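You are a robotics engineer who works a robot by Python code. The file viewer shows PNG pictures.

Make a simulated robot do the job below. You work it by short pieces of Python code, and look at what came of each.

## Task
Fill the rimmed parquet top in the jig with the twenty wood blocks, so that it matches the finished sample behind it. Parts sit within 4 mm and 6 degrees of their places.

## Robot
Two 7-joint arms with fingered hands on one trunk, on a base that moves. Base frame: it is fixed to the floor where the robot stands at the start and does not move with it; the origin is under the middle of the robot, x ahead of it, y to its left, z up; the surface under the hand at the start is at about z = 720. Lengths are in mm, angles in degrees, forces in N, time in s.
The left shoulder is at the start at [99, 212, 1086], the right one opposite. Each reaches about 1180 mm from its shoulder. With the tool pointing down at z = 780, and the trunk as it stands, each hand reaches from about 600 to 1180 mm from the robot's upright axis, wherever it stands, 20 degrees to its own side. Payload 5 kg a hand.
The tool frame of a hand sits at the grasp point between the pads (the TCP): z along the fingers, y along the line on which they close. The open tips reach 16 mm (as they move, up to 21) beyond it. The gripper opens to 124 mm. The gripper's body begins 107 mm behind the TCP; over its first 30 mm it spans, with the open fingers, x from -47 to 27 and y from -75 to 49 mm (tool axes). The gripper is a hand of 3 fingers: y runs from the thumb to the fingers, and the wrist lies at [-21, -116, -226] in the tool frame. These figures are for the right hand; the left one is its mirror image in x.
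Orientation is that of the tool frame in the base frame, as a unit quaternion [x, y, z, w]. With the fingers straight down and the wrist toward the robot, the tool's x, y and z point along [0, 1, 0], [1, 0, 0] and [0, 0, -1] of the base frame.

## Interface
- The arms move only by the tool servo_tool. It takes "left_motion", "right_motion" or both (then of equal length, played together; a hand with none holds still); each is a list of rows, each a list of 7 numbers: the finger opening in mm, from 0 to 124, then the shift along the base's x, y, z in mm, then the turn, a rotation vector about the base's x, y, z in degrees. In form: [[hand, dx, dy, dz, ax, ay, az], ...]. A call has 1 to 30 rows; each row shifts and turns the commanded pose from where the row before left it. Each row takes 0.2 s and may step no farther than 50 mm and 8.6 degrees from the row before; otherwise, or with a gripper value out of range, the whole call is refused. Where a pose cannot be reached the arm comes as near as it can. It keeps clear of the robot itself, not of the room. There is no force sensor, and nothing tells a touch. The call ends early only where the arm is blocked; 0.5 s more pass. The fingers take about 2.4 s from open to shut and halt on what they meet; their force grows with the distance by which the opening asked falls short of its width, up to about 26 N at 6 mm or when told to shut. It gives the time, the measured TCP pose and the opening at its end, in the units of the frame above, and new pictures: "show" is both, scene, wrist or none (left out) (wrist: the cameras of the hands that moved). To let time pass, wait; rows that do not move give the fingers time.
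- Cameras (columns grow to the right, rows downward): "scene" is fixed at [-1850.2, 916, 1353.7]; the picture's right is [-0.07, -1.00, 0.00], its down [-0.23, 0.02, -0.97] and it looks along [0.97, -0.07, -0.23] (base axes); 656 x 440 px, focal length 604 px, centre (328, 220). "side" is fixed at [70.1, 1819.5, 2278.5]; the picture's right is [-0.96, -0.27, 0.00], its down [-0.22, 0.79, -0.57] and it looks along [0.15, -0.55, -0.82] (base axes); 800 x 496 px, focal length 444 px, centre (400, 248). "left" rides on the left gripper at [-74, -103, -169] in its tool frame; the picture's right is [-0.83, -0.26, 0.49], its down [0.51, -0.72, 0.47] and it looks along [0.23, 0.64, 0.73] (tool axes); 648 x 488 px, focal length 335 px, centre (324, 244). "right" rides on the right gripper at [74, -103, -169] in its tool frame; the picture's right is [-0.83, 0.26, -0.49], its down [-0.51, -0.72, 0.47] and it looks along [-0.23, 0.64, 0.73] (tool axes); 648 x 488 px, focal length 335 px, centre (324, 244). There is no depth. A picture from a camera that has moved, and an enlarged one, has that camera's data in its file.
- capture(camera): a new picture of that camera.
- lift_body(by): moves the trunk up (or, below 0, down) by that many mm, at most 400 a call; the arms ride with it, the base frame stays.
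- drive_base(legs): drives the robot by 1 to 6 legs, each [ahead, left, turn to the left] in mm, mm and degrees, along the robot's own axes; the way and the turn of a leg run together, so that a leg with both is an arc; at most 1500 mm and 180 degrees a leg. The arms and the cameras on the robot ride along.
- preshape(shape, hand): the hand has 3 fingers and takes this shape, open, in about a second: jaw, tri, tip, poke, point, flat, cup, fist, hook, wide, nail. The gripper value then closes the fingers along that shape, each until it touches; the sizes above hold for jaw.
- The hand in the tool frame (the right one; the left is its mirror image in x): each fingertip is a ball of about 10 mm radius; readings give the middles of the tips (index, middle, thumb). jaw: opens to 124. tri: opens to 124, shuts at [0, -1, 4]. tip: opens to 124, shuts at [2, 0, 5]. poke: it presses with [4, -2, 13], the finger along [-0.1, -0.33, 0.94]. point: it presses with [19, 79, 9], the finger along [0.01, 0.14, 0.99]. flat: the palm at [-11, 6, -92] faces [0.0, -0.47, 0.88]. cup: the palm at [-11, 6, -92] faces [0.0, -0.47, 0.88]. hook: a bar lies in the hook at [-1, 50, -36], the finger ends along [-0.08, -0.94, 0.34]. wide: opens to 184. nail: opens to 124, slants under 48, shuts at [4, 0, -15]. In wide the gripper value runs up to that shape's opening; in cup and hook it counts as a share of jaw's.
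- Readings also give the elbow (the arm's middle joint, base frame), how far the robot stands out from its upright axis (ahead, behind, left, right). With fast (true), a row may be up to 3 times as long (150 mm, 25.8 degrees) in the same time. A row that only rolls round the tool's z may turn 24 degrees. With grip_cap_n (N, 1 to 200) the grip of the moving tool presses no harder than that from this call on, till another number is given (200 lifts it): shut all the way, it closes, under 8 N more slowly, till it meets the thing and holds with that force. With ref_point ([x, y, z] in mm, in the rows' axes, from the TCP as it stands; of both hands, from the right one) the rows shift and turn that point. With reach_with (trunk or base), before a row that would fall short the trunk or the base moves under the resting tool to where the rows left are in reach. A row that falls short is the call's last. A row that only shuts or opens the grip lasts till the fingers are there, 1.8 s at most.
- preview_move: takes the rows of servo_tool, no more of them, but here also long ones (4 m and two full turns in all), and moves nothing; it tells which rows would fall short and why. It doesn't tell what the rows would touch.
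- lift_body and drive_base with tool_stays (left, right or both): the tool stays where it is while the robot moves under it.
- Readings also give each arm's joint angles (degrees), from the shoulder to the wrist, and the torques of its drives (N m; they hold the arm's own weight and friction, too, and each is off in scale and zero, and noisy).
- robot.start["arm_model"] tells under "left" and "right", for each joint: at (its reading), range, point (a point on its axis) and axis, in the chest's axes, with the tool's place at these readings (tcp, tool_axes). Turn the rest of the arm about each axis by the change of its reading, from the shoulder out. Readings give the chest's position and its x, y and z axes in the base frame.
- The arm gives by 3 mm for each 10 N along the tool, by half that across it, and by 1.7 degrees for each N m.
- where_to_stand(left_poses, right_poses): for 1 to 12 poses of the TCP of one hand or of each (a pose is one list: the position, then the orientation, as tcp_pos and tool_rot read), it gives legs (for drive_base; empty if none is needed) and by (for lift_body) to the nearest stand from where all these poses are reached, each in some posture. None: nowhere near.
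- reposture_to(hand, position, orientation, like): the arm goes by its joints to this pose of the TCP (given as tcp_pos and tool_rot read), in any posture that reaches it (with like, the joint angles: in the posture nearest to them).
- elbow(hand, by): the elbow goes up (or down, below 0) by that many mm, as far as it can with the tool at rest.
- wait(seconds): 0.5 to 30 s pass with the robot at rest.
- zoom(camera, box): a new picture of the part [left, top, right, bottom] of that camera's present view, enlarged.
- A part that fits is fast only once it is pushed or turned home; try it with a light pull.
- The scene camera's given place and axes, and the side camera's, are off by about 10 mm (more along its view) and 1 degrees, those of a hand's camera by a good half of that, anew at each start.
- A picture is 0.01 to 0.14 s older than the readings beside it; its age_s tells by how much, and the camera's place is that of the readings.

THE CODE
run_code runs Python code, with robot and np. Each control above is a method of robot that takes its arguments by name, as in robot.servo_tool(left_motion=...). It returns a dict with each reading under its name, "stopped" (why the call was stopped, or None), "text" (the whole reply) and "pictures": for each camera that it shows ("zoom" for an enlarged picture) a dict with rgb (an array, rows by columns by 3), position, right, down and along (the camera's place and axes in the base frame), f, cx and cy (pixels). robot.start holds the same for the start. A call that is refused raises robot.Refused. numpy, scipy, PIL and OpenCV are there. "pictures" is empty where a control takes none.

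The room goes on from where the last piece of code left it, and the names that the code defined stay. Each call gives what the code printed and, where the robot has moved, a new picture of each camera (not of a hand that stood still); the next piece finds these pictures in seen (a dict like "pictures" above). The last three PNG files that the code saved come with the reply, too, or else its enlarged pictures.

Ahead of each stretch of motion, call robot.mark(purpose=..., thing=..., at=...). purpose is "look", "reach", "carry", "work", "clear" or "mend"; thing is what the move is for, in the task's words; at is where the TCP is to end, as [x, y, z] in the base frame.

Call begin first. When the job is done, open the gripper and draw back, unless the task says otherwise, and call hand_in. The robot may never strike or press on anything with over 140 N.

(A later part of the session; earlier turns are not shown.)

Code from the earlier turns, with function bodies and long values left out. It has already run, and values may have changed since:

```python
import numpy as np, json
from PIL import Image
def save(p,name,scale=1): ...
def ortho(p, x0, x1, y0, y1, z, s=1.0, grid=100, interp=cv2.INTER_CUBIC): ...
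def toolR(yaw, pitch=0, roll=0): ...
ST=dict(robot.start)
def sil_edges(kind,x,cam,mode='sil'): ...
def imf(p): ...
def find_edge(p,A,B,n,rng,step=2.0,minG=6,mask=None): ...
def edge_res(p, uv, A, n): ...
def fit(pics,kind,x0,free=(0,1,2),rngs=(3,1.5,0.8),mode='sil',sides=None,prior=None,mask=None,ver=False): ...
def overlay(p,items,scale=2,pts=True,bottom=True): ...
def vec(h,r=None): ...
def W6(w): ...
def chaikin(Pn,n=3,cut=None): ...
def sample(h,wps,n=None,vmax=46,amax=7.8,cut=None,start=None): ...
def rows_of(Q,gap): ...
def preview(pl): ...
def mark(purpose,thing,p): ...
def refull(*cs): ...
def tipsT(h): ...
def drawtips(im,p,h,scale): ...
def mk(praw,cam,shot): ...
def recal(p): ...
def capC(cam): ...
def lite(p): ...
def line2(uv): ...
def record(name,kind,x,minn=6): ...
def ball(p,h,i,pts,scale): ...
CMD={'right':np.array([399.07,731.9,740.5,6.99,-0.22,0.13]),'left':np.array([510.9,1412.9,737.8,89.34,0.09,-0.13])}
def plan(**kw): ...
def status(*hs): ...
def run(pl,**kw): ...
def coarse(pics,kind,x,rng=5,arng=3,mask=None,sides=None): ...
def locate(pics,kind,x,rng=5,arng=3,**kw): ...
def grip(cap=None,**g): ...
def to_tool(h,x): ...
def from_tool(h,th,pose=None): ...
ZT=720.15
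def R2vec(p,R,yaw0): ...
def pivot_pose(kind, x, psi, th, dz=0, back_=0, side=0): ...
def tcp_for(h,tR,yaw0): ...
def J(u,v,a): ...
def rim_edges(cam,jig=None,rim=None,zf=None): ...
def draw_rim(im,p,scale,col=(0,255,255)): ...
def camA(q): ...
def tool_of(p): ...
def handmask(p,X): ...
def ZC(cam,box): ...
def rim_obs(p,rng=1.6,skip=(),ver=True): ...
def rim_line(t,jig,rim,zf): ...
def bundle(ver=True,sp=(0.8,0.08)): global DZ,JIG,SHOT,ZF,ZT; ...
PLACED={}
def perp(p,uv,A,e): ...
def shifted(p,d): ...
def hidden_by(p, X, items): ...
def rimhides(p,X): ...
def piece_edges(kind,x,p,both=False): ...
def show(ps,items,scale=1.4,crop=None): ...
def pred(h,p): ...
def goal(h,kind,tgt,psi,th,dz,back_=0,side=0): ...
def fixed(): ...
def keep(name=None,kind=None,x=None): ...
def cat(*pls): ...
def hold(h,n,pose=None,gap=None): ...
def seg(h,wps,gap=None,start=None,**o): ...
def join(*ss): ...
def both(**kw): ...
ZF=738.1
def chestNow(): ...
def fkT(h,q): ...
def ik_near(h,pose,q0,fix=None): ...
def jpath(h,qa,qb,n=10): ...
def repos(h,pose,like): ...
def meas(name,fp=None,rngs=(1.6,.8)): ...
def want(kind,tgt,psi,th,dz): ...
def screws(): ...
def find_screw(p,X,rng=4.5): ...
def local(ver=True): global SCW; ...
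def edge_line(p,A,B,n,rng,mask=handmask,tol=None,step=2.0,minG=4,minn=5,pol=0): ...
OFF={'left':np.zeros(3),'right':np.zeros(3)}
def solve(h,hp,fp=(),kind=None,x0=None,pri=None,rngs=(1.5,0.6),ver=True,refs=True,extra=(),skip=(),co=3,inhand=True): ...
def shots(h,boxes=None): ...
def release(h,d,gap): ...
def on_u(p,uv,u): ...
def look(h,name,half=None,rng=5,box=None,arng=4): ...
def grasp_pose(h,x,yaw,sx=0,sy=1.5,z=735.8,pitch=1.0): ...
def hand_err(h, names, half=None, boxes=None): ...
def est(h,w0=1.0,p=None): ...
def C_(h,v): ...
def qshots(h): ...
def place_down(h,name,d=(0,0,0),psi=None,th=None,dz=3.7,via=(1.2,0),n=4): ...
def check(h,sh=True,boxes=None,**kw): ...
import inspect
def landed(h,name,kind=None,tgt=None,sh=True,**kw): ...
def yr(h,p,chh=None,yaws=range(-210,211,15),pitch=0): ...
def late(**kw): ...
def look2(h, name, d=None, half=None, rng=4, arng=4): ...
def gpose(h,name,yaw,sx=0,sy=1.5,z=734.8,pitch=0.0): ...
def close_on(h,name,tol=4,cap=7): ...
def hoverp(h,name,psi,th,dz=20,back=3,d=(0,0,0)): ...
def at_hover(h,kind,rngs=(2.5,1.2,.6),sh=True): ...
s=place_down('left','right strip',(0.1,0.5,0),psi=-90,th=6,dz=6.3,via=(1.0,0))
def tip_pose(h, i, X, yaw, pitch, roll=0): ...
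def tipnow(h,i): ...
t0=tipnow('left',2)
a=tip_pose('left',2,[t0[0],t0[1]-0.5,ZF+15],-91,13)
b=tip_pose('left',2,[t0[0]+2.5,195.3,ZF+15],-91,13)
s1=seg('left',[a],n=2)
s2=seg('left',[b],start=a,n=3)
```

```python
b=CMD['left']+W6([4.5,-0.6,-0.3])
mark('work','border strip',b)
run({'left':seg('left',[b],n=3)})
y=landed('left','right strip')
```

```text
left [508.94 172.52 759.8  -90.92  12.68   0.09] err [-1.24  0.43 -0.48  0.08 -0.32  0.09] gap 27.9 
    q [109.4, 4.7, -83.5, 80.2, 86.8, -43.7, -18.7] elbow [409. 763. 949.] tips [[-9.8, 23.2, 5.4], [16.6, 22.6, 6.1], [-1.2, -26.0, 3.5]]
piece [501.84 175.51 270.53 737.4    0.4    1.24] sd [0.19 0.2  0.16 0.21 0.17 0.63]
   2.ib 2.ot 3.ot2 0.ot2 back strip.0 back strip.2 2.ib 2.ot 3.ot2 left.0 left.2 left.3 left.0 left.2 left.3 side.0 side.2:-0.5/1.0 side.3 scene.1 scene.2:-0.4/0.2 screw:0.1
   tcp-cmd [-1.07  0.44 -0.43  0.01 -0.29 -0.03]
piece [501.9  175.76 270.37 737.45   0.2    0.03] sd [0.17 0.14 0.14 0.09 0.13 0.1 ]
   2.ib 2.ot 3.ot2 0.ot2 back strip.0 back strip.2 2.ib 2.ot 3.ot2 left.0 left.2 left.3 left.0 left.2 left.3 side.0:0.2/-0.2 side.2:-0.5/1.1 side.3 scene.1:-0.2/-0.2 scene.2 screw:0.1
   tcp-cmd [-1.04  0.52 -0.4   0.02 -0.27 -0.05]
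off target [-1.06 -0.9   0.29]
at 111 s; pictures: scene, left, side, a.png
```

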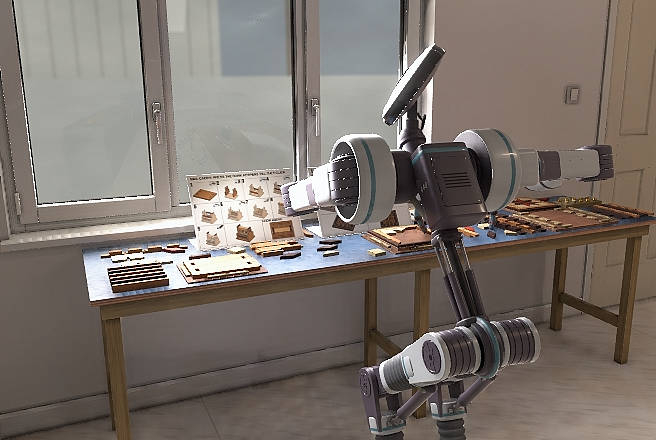

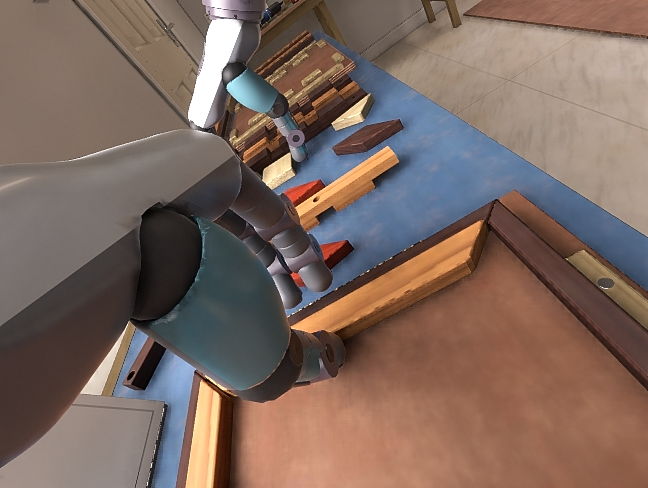

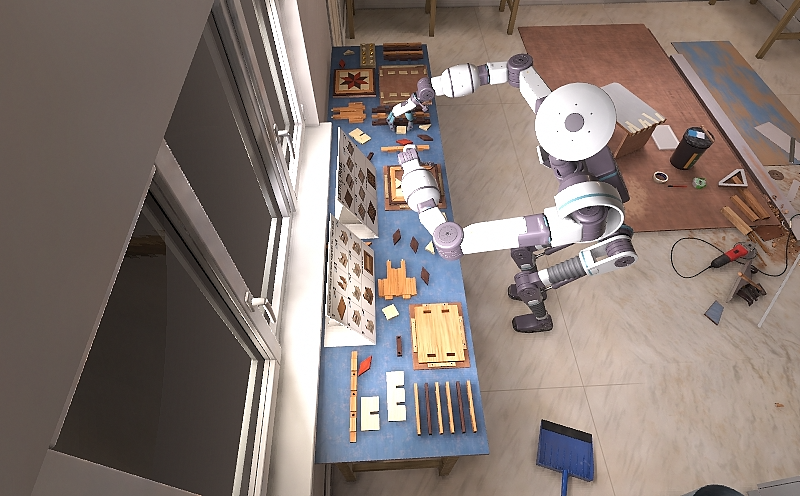

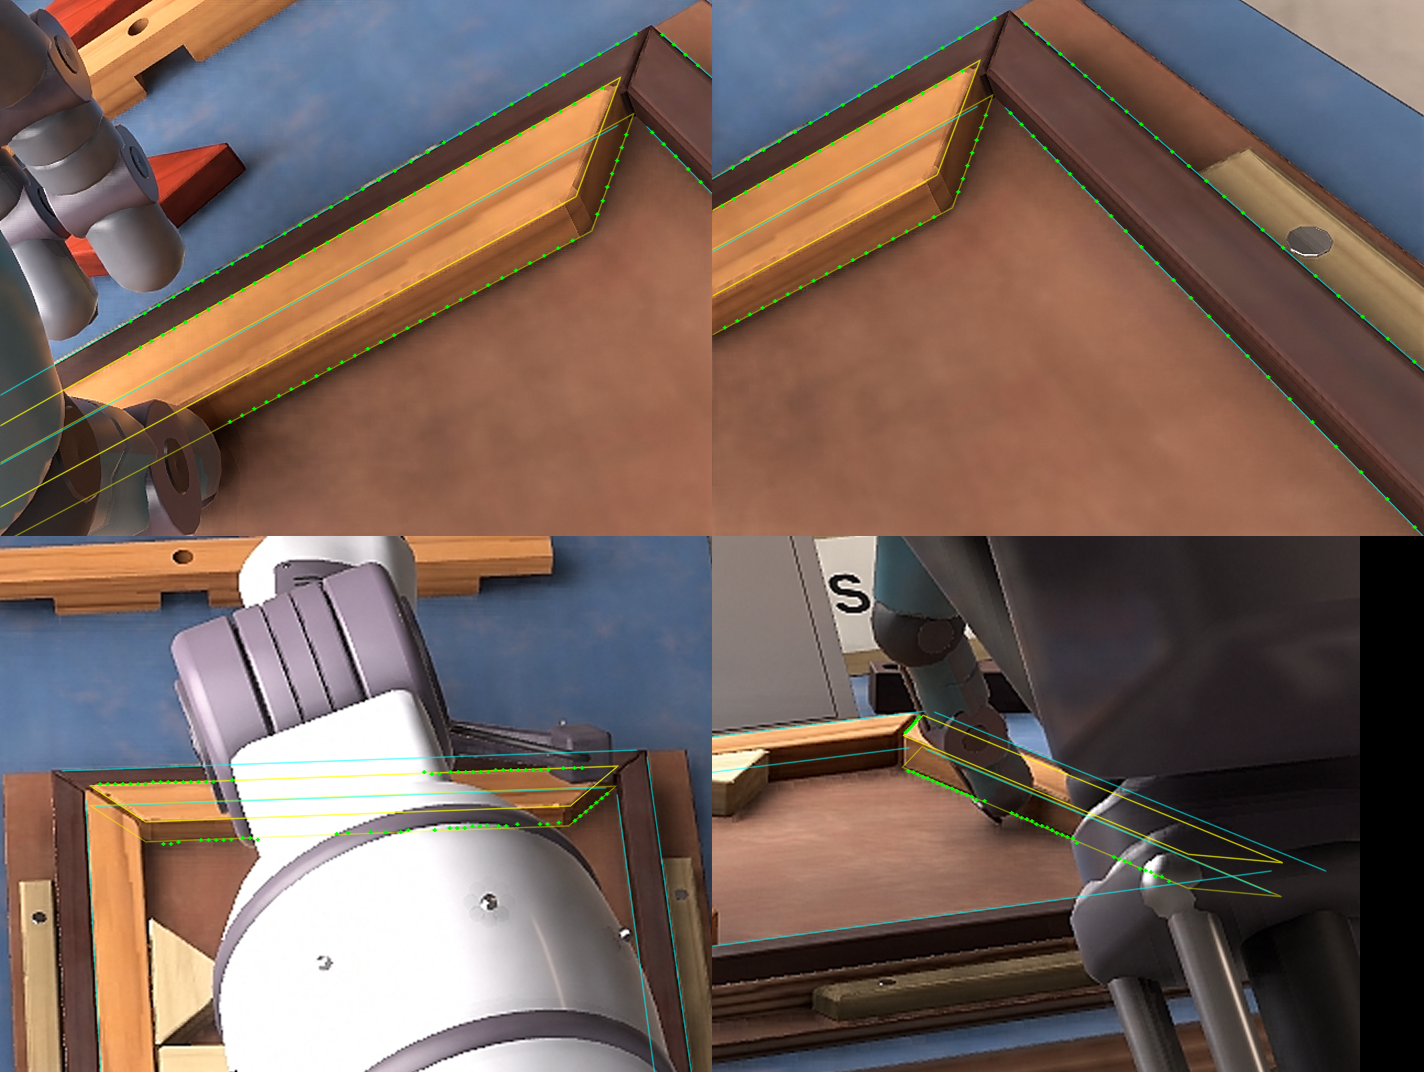

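```python
PLACED['right strip']=('S',np.array([501.9,176.0,270.2,ZF,0,0]))
mark('reach','square block',CMD['right'])
est('right')
ok=close_on('right','Q4');im=look.im
if ok:
    c=CMD['right'];hv=hoverp('right','Q315',0,9,dz=19,back=3,d=(0.6,-0.5,0));print(hv.round(1))
    s1=seg('right',[c+W6([0,0,12])],n=2)
    sr=join(s1,seg('right',[c+W6([2,5,55,1,2]),[555,150,795,0,9],hv],start=s1[0][-1],vmax=40))
    cl=CMD['left'];g=gpose('left','T2',5,sx=-3.5,sy=-2.75);hl=g+W6([0,0,28])
    sl=seg('left',[cl+W6([0,10,40,2,-3]),[470,590,800,-5,1],hl],gap=36)
    pl=both(right=sr,left=sl);preview(pl)
save(im,'a.png')
```

```text
Q [ 540.11 -124.05   -5.02  719.64    0.      0.  ] [(0, 14, 14, 0.04), (1, 20, 20, -0.0), (2, 8, 8, 0.1)]
   moved [1.09 0.79 0.04]
right [ 539.79 -125.85  736.     -5.04    0.93    0.3 ] err [-1.35 -1.52  0.2   0.06 -0.07  0.3 ] gap 43.3 
    q [115.3, 81.9, -92.8, 86.6, 83.9, -38.7, 9.1] elbow [ -10. -112. 1065.] tips [[8.4, 29.8, 5.4], [-15.6, 30.6, 4.9], [1.0, -35.3, 3.7]]
Q [ 539.34 -124.04   -5.55  719.64    0.      0.  ] [(0, 3, 3, -0.08), (1, 20, 20, 0.0), (2, 6, 6, -0.01)]
   moved [-0.77  0.01 -0.53]
   in hand [ 0.86 -1.65 16.04]
[559.9 212.1 776.5   0.5  10.   -0.1]
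15 rows: every row is in reach
left fingertips at the last pose, as now bent (base frame): [[257.0, 745.0, 759.0], [247.0, 768.0, 759.0], [209.0, 734.0, 760.0]]
right fingertips at the last pose, as now bent (base frame): [[488.0, 398.0, 777.0], [496.0, 375.0, 777.0], [429.0, 369.0, 766.0]]
at 112 s; pictures: scene, right, side, a.png
```

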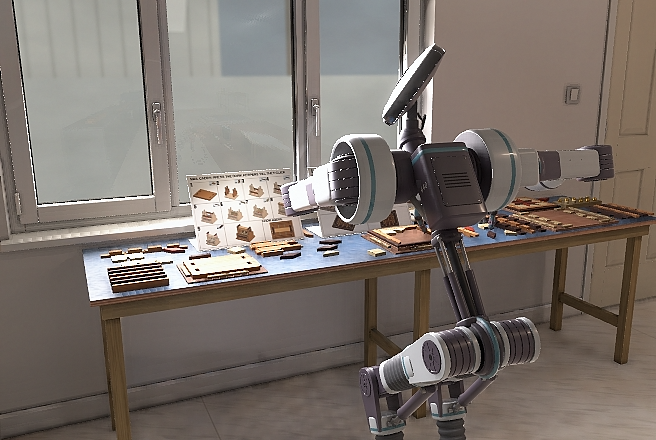

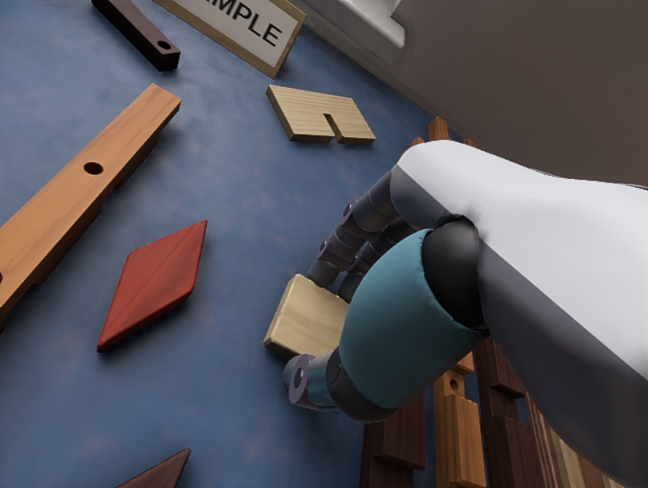

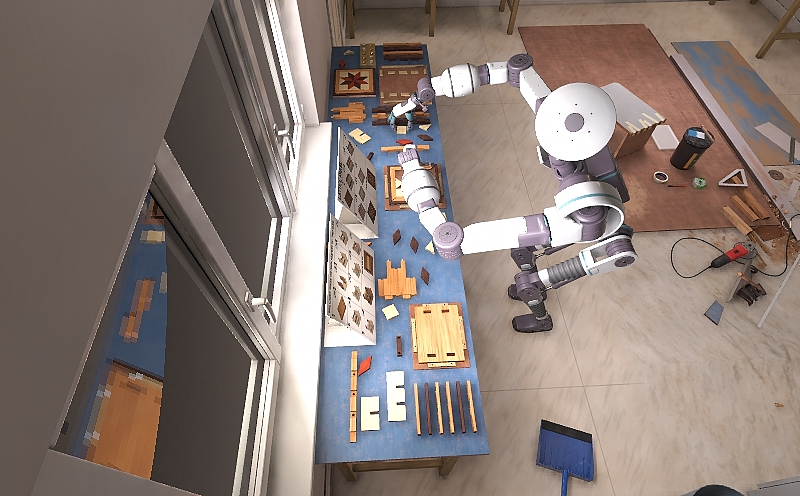

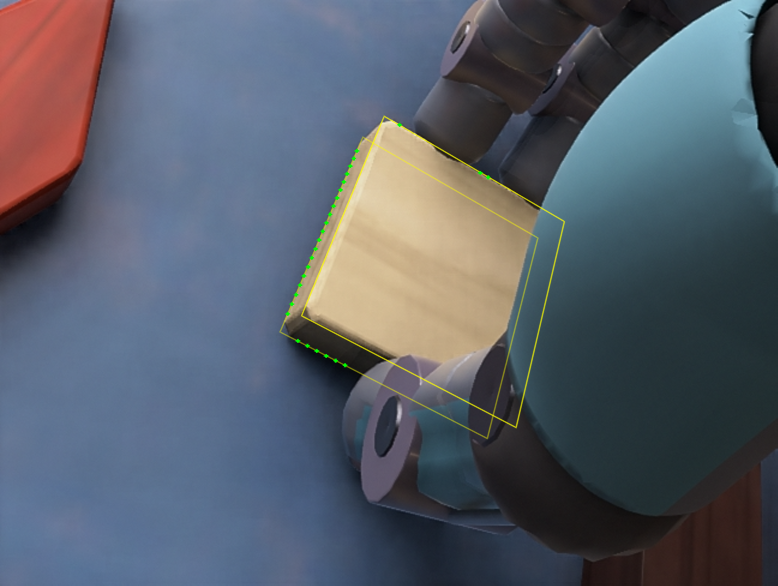

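```python
mark('carry','square block',hv)
run(pl)
x=at_hover('right','Q')
est('left');x=look('left','T2');save(look.im,'b.png')
```

```text
right [560.7  211.48 775.8    0.36  10.03  -0.05] err [ 0.78 -0.59 -0.67 -0.17  0.03  0.03] gap 43.0 
    q [114.9, 71.9, -91.1, 119.2, 40.6, -51.4, 61.2] elbow [  69.  -90. 1050.] tips [[8.4, 29.8, 5.4], [-15.6, 30.6, 4.9], [1.0, -35.3, 3.7]]
left [460.93 630.49 765.7    5.07   0.1    0.06] err [0.28 1.79 3.48 0.07 0.1  0.06] gap 34.8 
    q [106.9, 45.8, -83.5, 133.5, 38.0, -96.3, 92.1] elbow [ 313. 1081.  969.] tips [[-9.3, 26.7, 4.6], [16.6, 27.0, 4.7], [0.0, -29.0, 3.2]]
piece [558.66 212.8   -0.09 757.63  -0.11  -8.75] sd [0.16 0.13 0.22 0.15 0.38 0.37]
   0.ot2 1.ot left strip.0:-0.2/-0.1 left strip.2 back strip.0 Q45.0:-0.1/-0.2 Q45.1:-0.4/-0.6 Q45.2 Q45.3:0.6/0.3 T0.0:-0.2/-0.2 T0.1 T0.2 3.ot right strip.0 right strip.2:0.3/0.3 0.ot2 back strip.0 T0.0 T0.2 right.1 right.2 right.0:0.4/-0.0 right.1 right.2 side.0:-0.7/0.2 side.1:0.2/0.1 side.2:0.4/0.4 side.3:-0.0/-0.4 scene.0:-0.2/-0.3 scene.1:-0.2/0.3 scene.2:-0.7/0.1 scene.3:-0.6/0.6
   tcp-cmd [-0.02  0.07 -2.61 -0.04 -0.13  0.11]
   in hand [ 0.62 -2.17 15.95]
T [461.76 633.33 184.99 719.64   0.     0.  ] [(0, 14, 14, 0.04), (1, 20, 20, 0.02), (2, 10, 10, 0.1)]
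   moved [-0.36  1.02 -0.05]
at 116 s; pictures: scene, right, left, side, a.png, b.png
```

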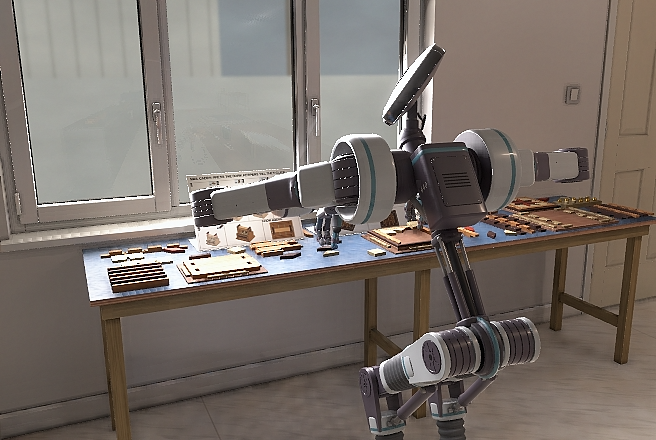

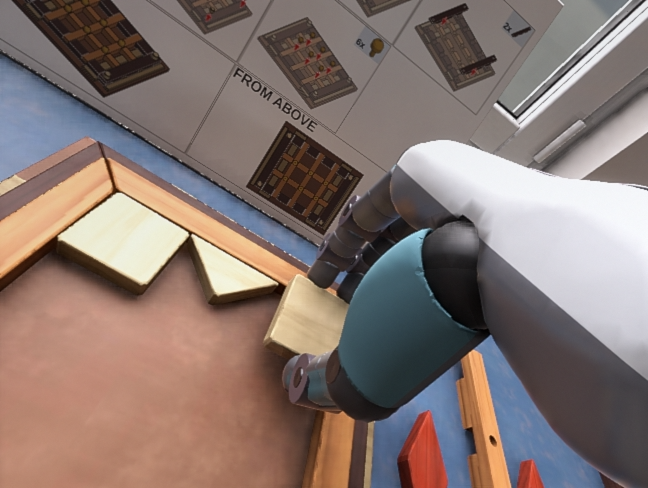

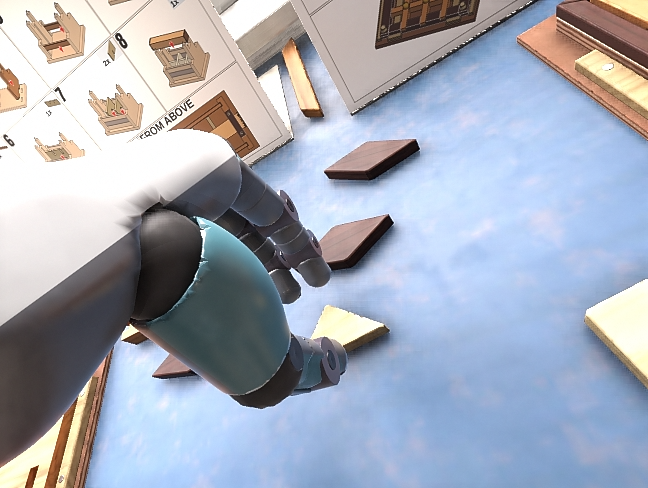

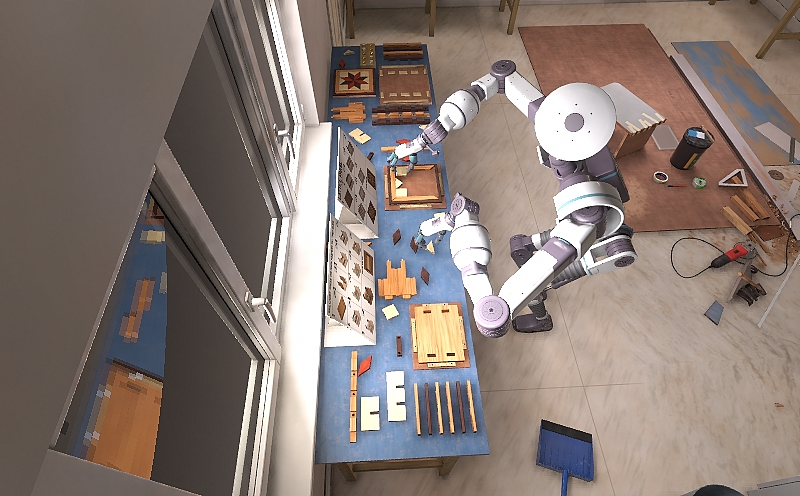

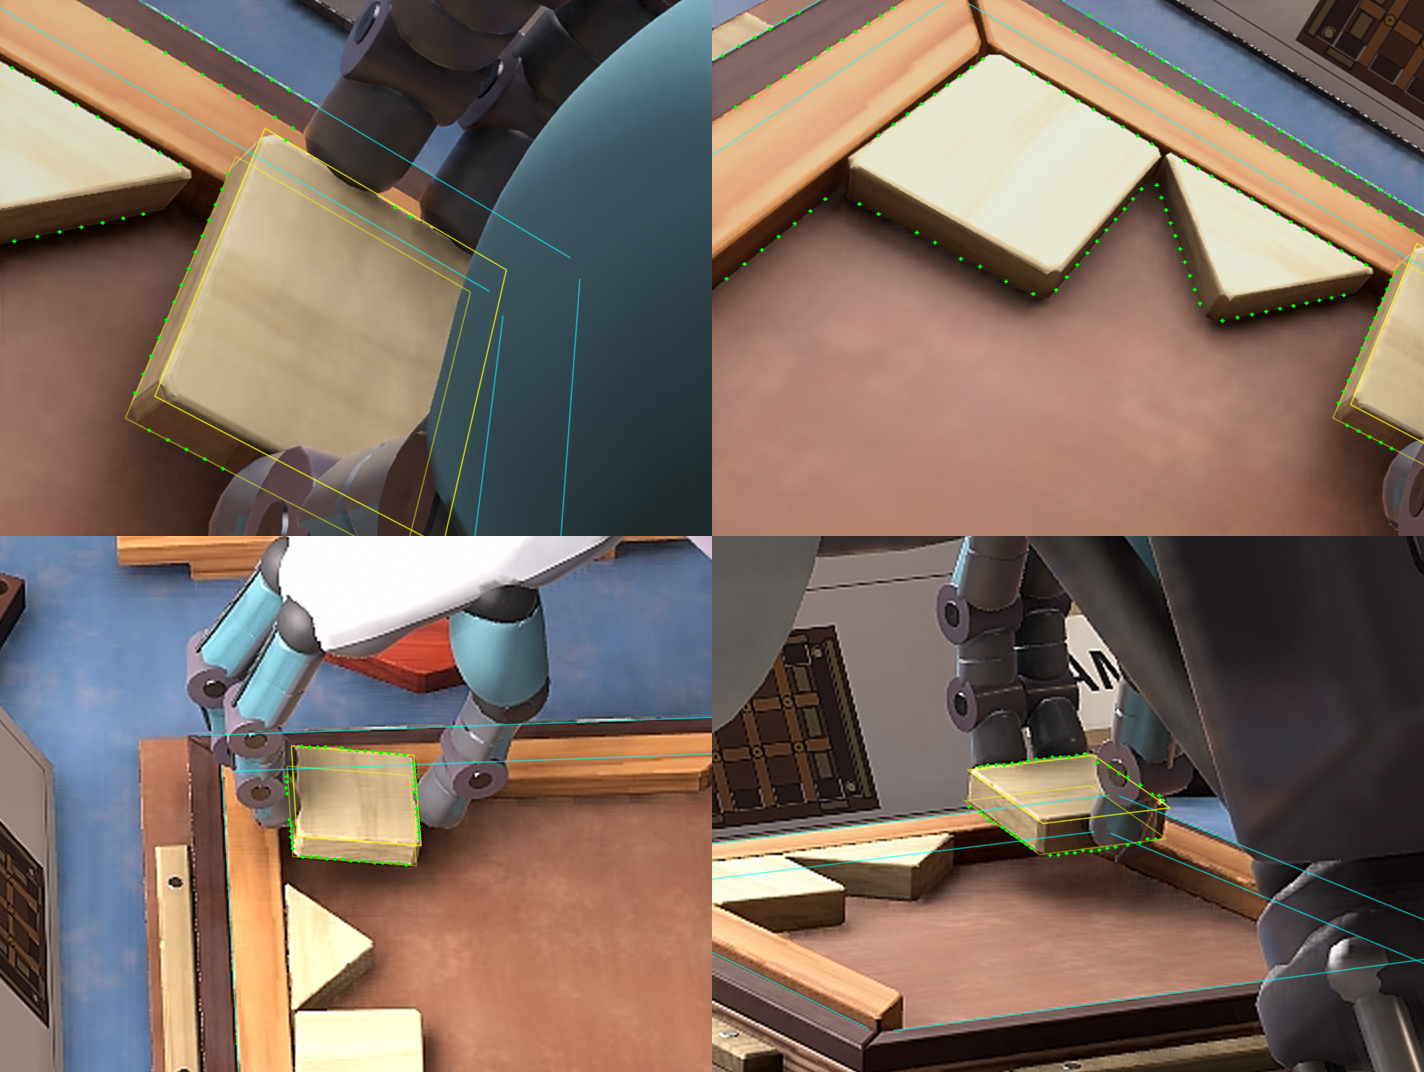

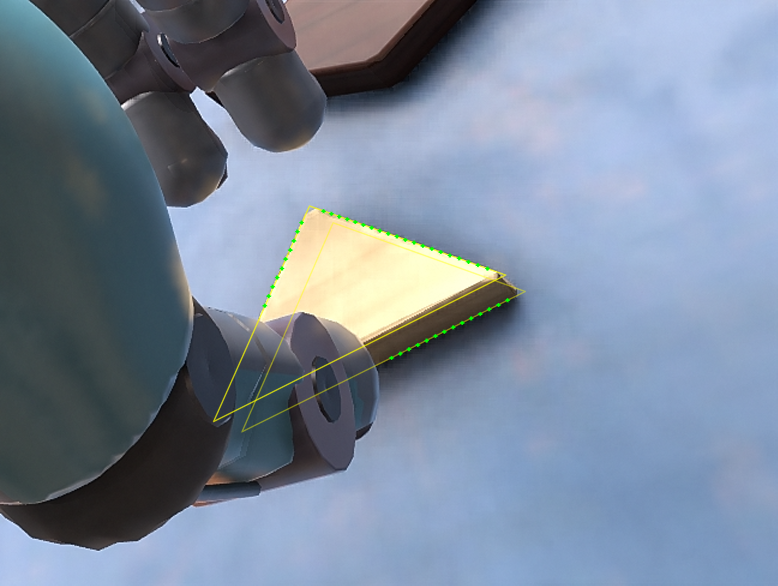

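```python
s=place_down('right','Q315',(0.8,-0.3,0),psi=0,th=9,via=(1.2,0.6))
g=gpose('left','T2',5,sx=-3.5,sy=-2.75);print(OFF['left'],g.round(1))
mark('carry','square block',s[0][-1]);run({'right':s,'left':seg('left',[g],n=4)})
x,e=check('right')
x=look('left','T2');save(look.im,'b.png')
```

```text
[-0.56  1.09  2.02] [459.9 628.5 734.    5.    0.    0. ]
right [563.32 211.12 762.9    0.77  10.38   0.02] err [ 0.19 -0.58 -0.78  0.08  0.12  0.01] gap 42.3 
    q [113.6, 71.6, -91.2, 118.4, 39.1, -49.9, 61.6] elbow [  70.  -89. 1044.] tips [[7.3, 29.3, 5.9], [-15.6, 30.6, 4.9], [-0.2, -36.6, 5.0]]
left [459.56 629.59 736.3    5.07   0.     0.  ] err [-0.33  1.07  2.3   0.07  0.    0.  ] gap 34.9 
    q [104.3, 45.7, -84.8, 132.6, 34.5, -94.9, 92.4] elbow [ 306. 1084.  953.] tips [[-9.3, 26.7, 4.6], [16.6, 27.0, 4.7], [0.0, -29.0, 3.2]]
piece [561.88 211.56   1.35 745.84   0.39  -9.96] sd [0.1  0.11 0.18 0.11 0.29 0.31]
   0.ot2 left strip.0 left strip.2:-0.3/-0.2 back strip.0 Q45.0 Q45.1:-0.2/-0.4 Q45.2:0.3/0.3 Q45.3:0.5/0.2 T0.0 T0.1 T0.2 3.ot right strip.0 right strip.2:0.3/0.4 0.ot2 back strip.0 T0.0 T0.2 right.1 right.2 right.1 right.2 side.0 side.1 side.2:0.5/0.2 side.3:-0.2/0.0 scene.0 scene.1:-0.0/0.3 scene.2 scene.3:0.6/-0.1
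   tcp-cmd [ 0.24 -0.33 -1.75  0.17  0.02  0.12]
   off [-0.01 -0.88  1.27  1.  ]
T [461.86 633.33 184.92 719.64   0.     0.  ] [(0, 11, 11, 0.01), (1, 20, 20, 0.0)]
   moved [ 0.1   0.   -0.06]
at 117 s; pictures: scene, right, left, side, a.png, b.png
```

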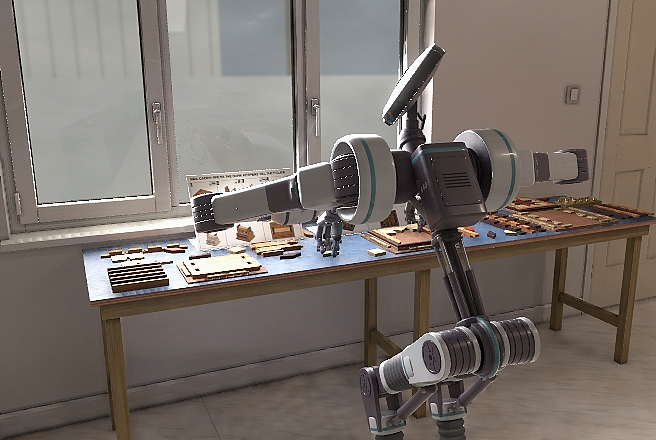

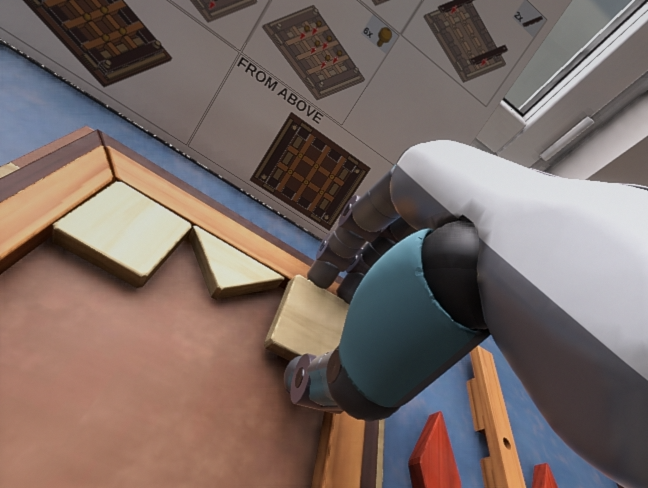

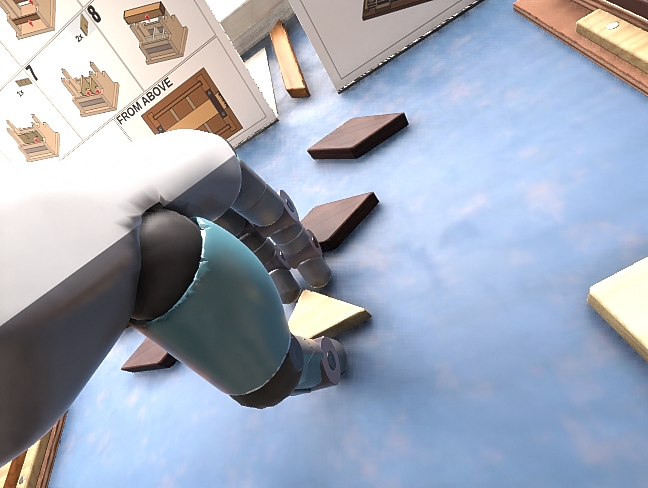

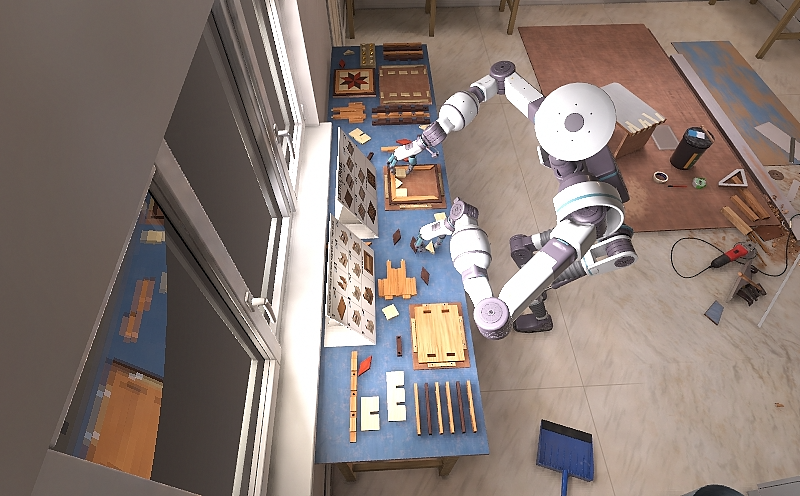

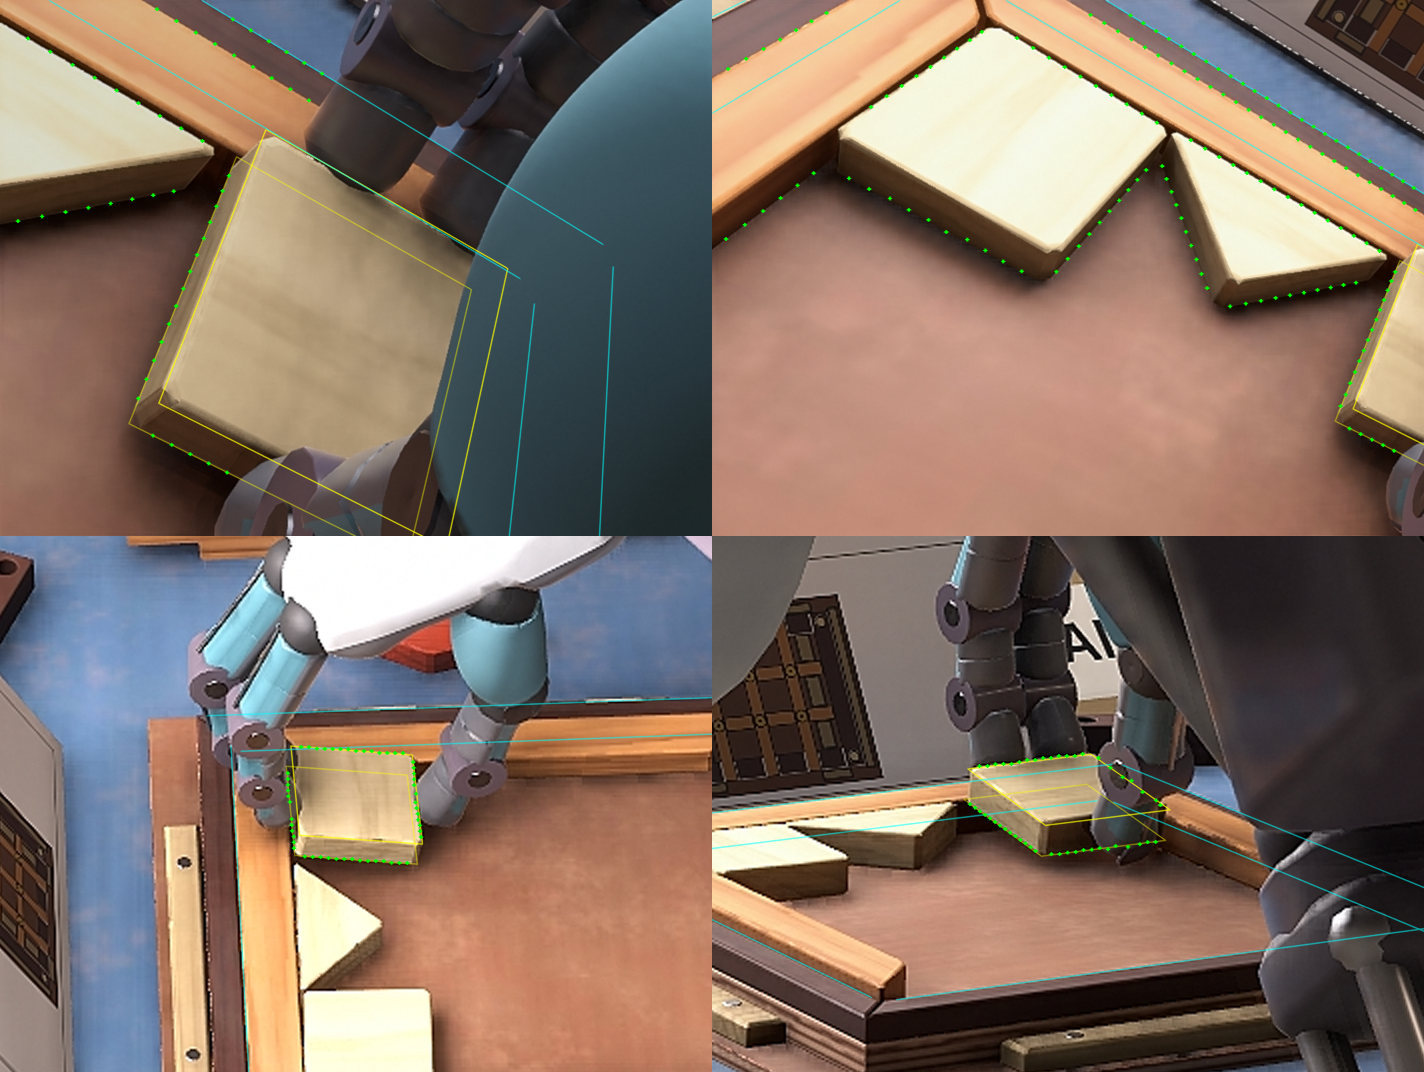

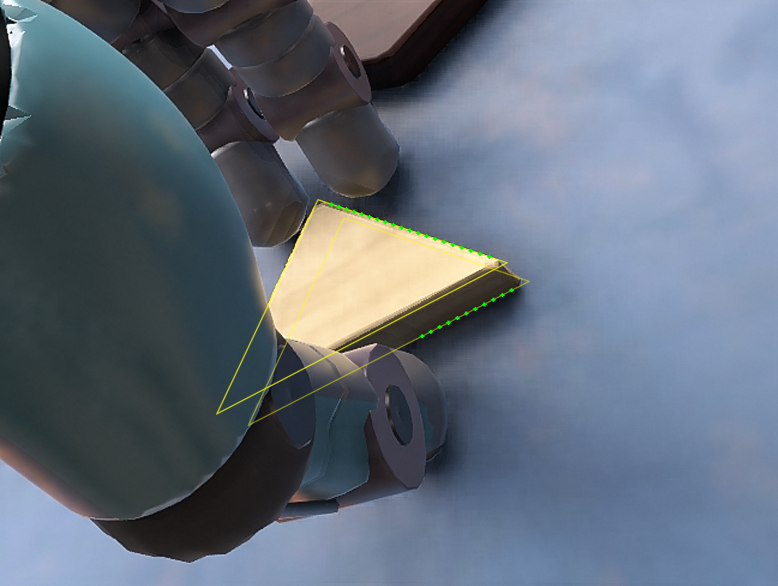

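```python
release('right',[0,0.3,-1.0,-0.9],56)
y=landed('right','Q315')
```

```text
right [564.85 212.18 762.7   -0.23  10.38   0.11] err [ 1.72  0.18  0.02 -0.02  0.12  0.1 ] gap 53.9 
    q [113.3, 71.3, -91.0, 118.6, 38.3, -50.9, 63.0] elbow [  76.  -88. 1043.] tips [[9.3, 36.6, 4.9], [-15.4, 37.6, 4.5], [-0.1, -39.0, 3.7]]
piece [564.33 212.9   -0.54 737.98   0.5    0.22] sd [0.17 0.11 0.2  0.15 0.32 0.25]
   0.ot2 left strip.0 left strip.2:-0.3/-0.2 back strip.0 Q45.0:-0.0/-0.2 Q45.1:-0.2/-0.4 Q45.3:0.4/0.2 T0.0:-0.2/-0.2 T0.1 T0.2 3.ot right strip.0 right strip.2:0.1/0.4 0.ot2 back strip.0 T0.0 T0.2 right.1 right.2 right.0 right.1 right.2 side.1 side.2:0.4/0.4 side.3:0.3/0.2 scene.0:-0.1/-0.3 scene.1:0.5/0.3 scene.2:-0.7/0.2 scene.3:-0.1/-0.2
   tcp-cmd [ 0.6   0.2  -1.62  0.09  0.02  0.16]
piece [564.56 212.8   -0.49 737.67   0.03   0.01] sd [0.13 0.11 0.19 0.13 0.1  0.09]
   0.ot2 left strip.0 left strip.2:-0.3/-0.2 back strip.0 Q45.0:-0.0/-0.2 Q45.1:-0.2/-0.4 Q45.3:0.4/0.2 T0.0 T0.1 T0.2 3.ot right strip.0 right strip.2:0.2/0.4 0.ot2 back strip.0 T0.0 T0.2 right.1 right.2 right.0 right.1 right.2 side.1:0.3/0.4 side.2 side.3:0.3/0.2 scene.0:-0.2/-0.5 scene.1:0.8/0.7 scene.2:-0.3/0.4 scene.3:-0.2/-0.2
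   tcp-cmd [ 0.55  0.16 -1.61  0.08  0.03  0.16]
off target [ 1.29  0.06 -0.57]
at 119 s; pictures: scene, right, side, a.png
```

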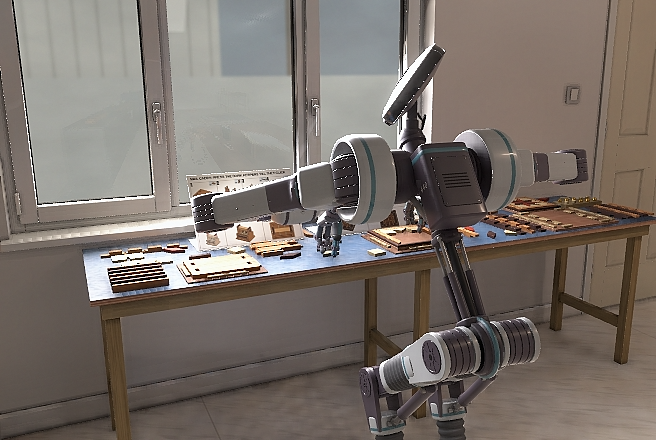

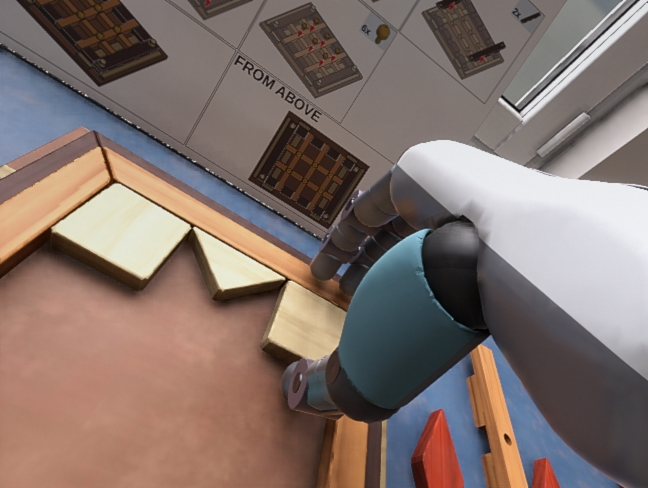

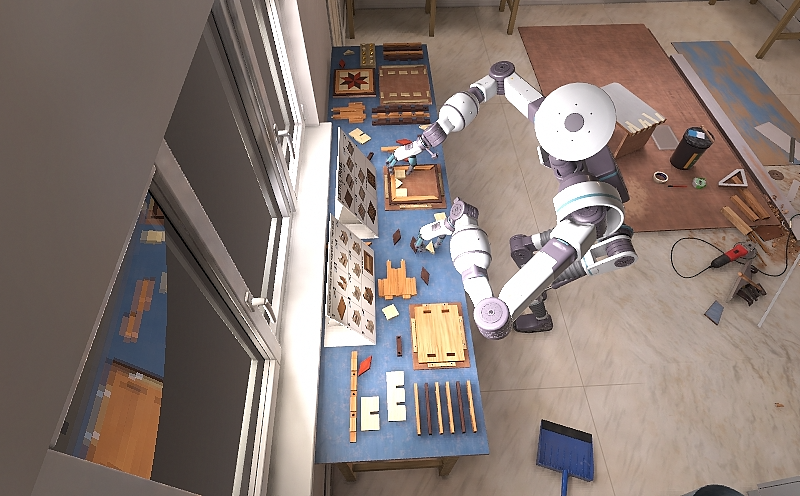

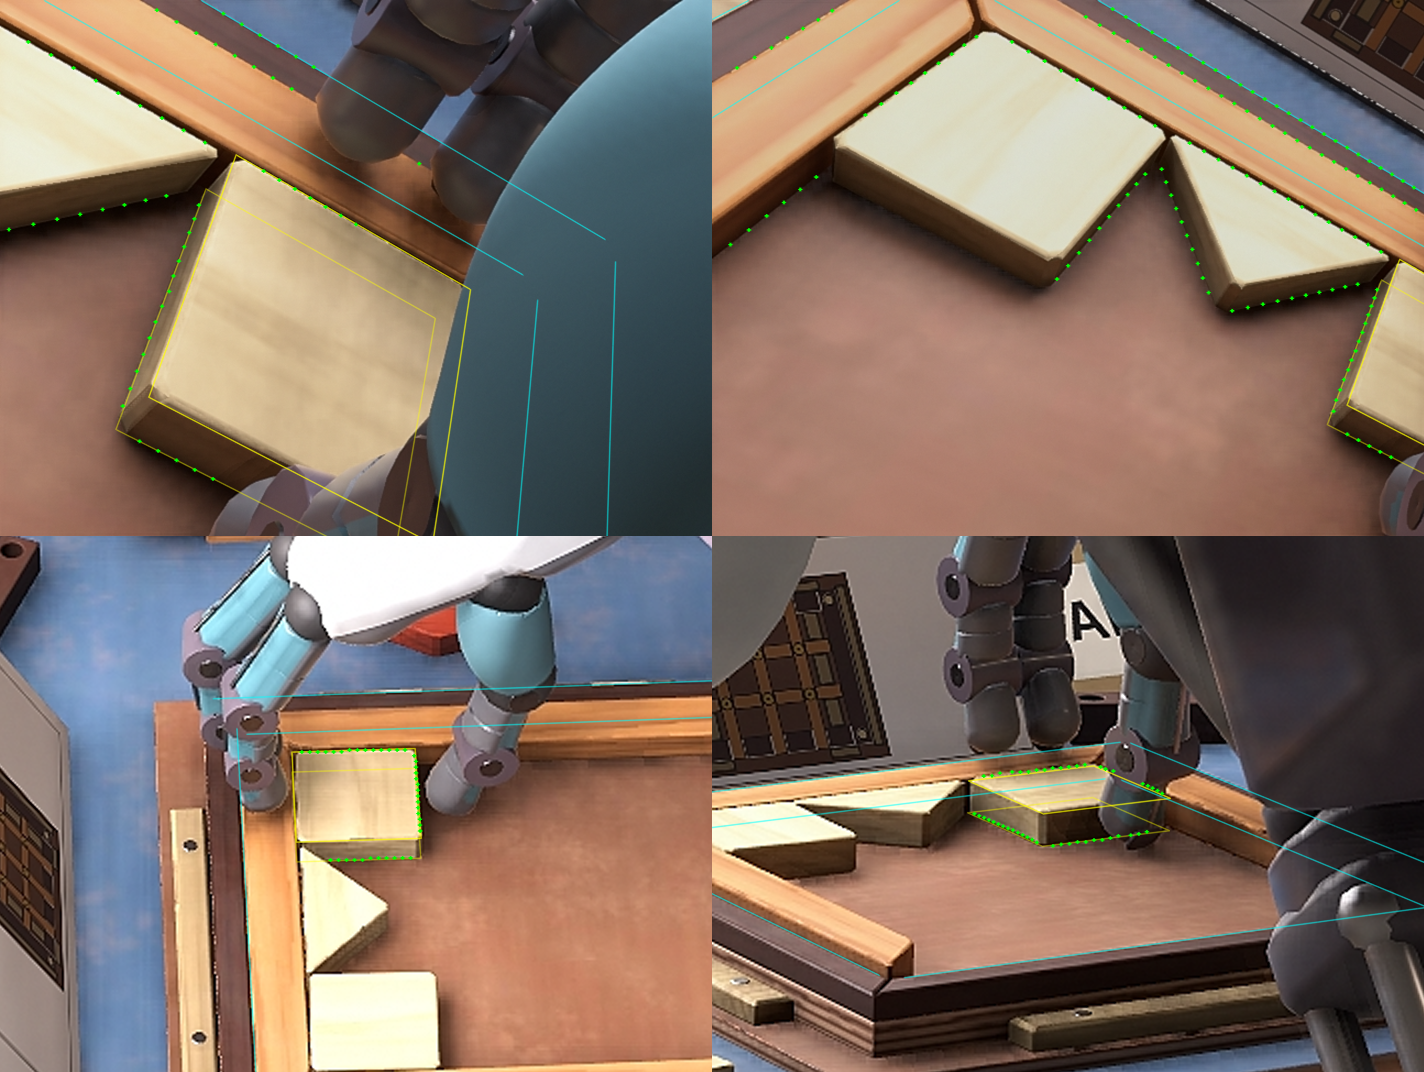

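```python
p=ZC('side',[362,96,496,179])
o=ortho(p,340,680,-220,160,ZT+12,2.6,20);save(o,'b.png')
mark('reach','triangle block',CMD['left'])
close_on('left','T2');save(look.im,'a.png')
```

```text
T [461.85 633.32 184.95 719.64   0.     0.  ] [(0, 11, 11, 0.0), (1, 20, 20, 0.0)]
   moved [-0.01 -0.01  0.03]
left [459.37 629.65 736.5    5.07   0.     0.  ] err [-0.52  1.14  2.5   0.07  0.    0.  ] gap 24.6 
    q [104.3, 45.7, -84.8, 132.6, 34.6, -94.9, 92.4] elbow [ 306. 1084.  953.] tips [[-9.3, 20.5, 4.6], [15.7, 20.8, 5.5], [-0.5, -23.7, 3.4]]
T [461.32 633.99 186.68 719.64   0.     0.  ] [(0, 9, 9, -0.01), (1, 15, 15, 0.0)]
   moved [-0.53  0.67  1.73]
   in hand [ 4.19  2.37 16.38]
at 120 s; pictures: scene, left, side, b.png, a.png
```

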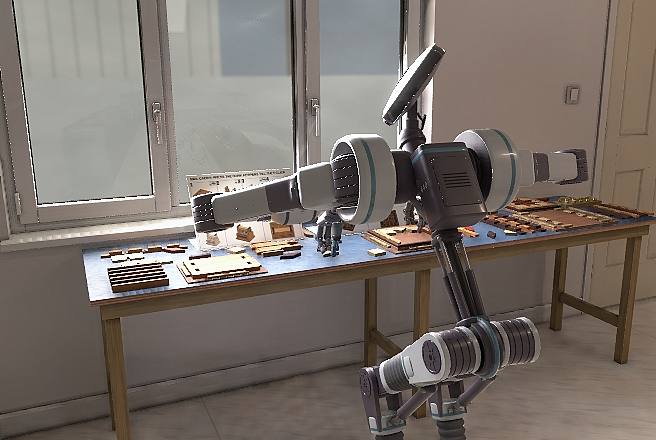

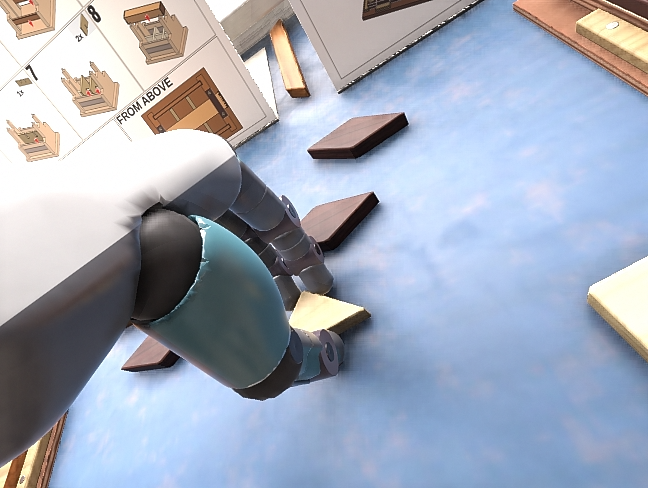

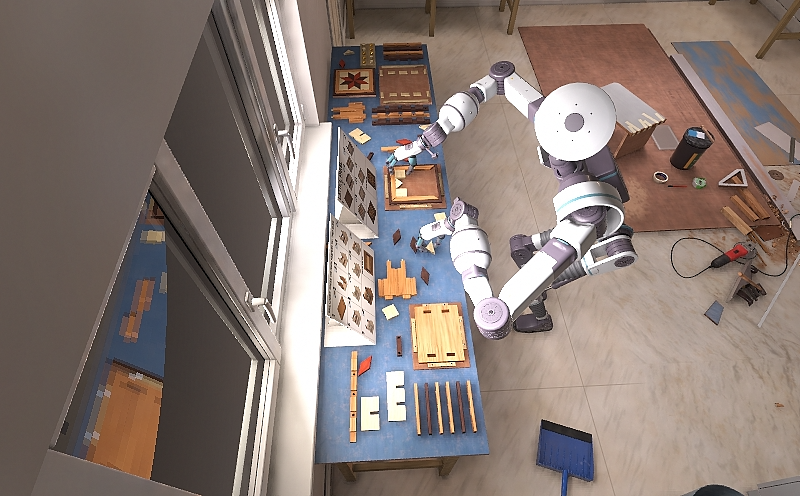

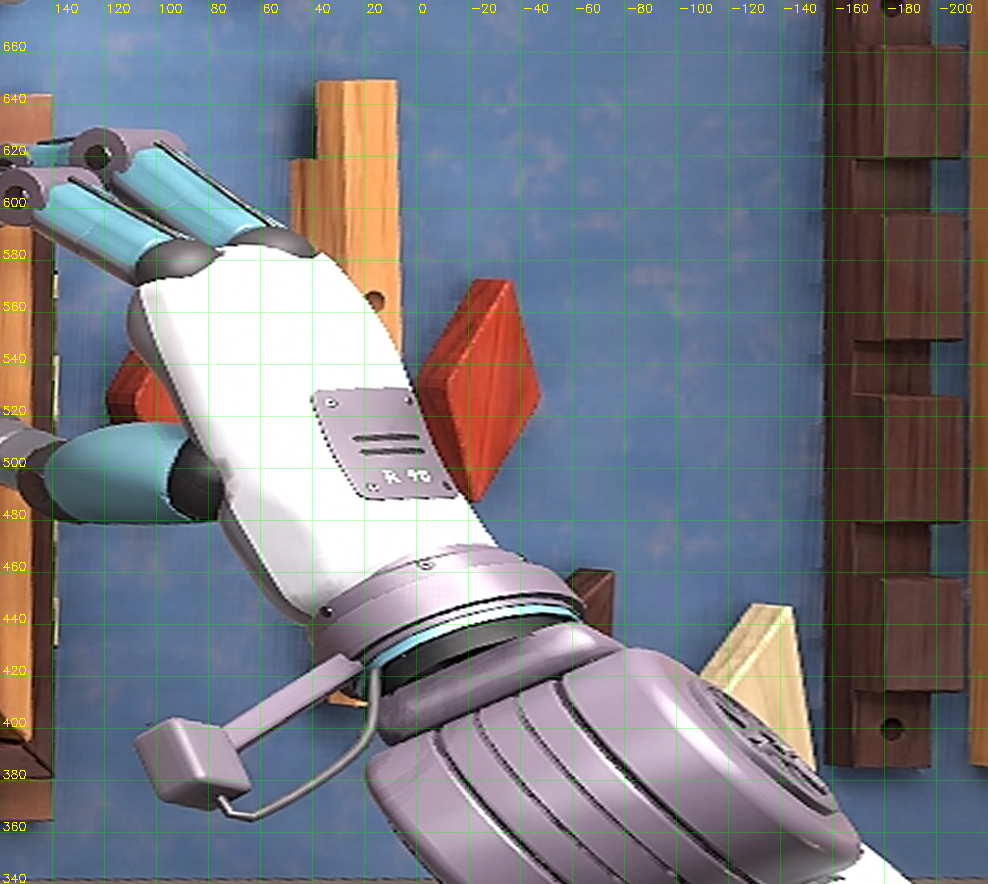

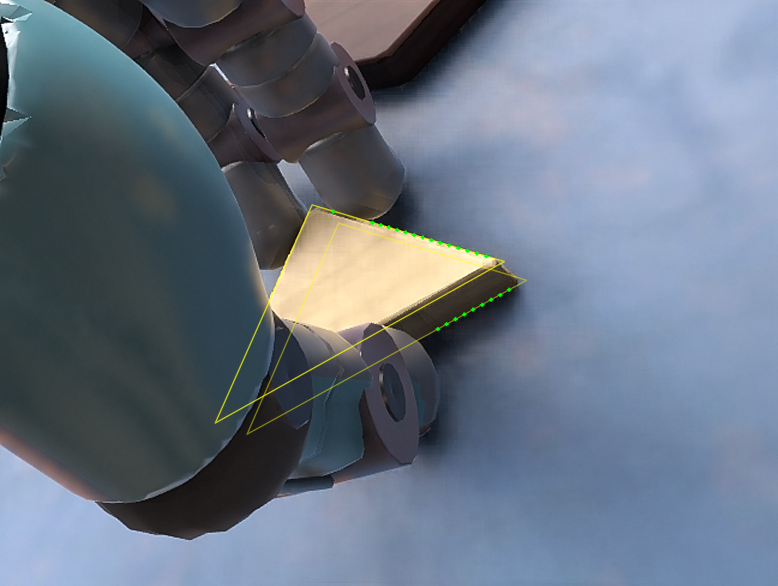

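```python
import os,glob
print(os.getcwd());fs=sorted(glob.glob('*.png'),key=os.path.getmtime);print(len(fs),fs[-30:])
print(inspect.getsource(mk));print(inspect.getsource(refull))
im=Image.open([f for f in fs if 'left' in f or 'zoom' in f][-1]);print(im.info)
```

```text
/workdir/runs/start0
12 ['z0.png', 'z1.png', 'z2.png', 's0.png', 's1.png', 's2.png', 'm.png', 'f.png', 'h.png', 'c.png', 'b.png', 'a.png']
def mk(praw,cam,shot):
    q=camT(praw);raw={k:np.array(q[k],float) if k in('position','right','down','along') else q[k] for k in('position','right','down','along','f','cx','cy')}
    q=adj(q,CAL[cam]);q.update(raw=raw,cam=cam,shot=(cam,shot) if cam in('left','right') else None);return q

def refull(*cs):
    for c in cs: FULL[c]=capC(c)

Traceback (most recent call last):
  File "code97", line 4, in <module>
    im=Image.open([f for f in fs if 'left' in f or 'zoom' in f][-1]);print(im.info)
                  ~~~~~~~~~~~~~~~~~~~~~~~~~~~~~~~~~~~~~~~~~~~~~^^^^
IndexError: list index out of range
at 120 s; pictures: none, as the robot has not moved
```

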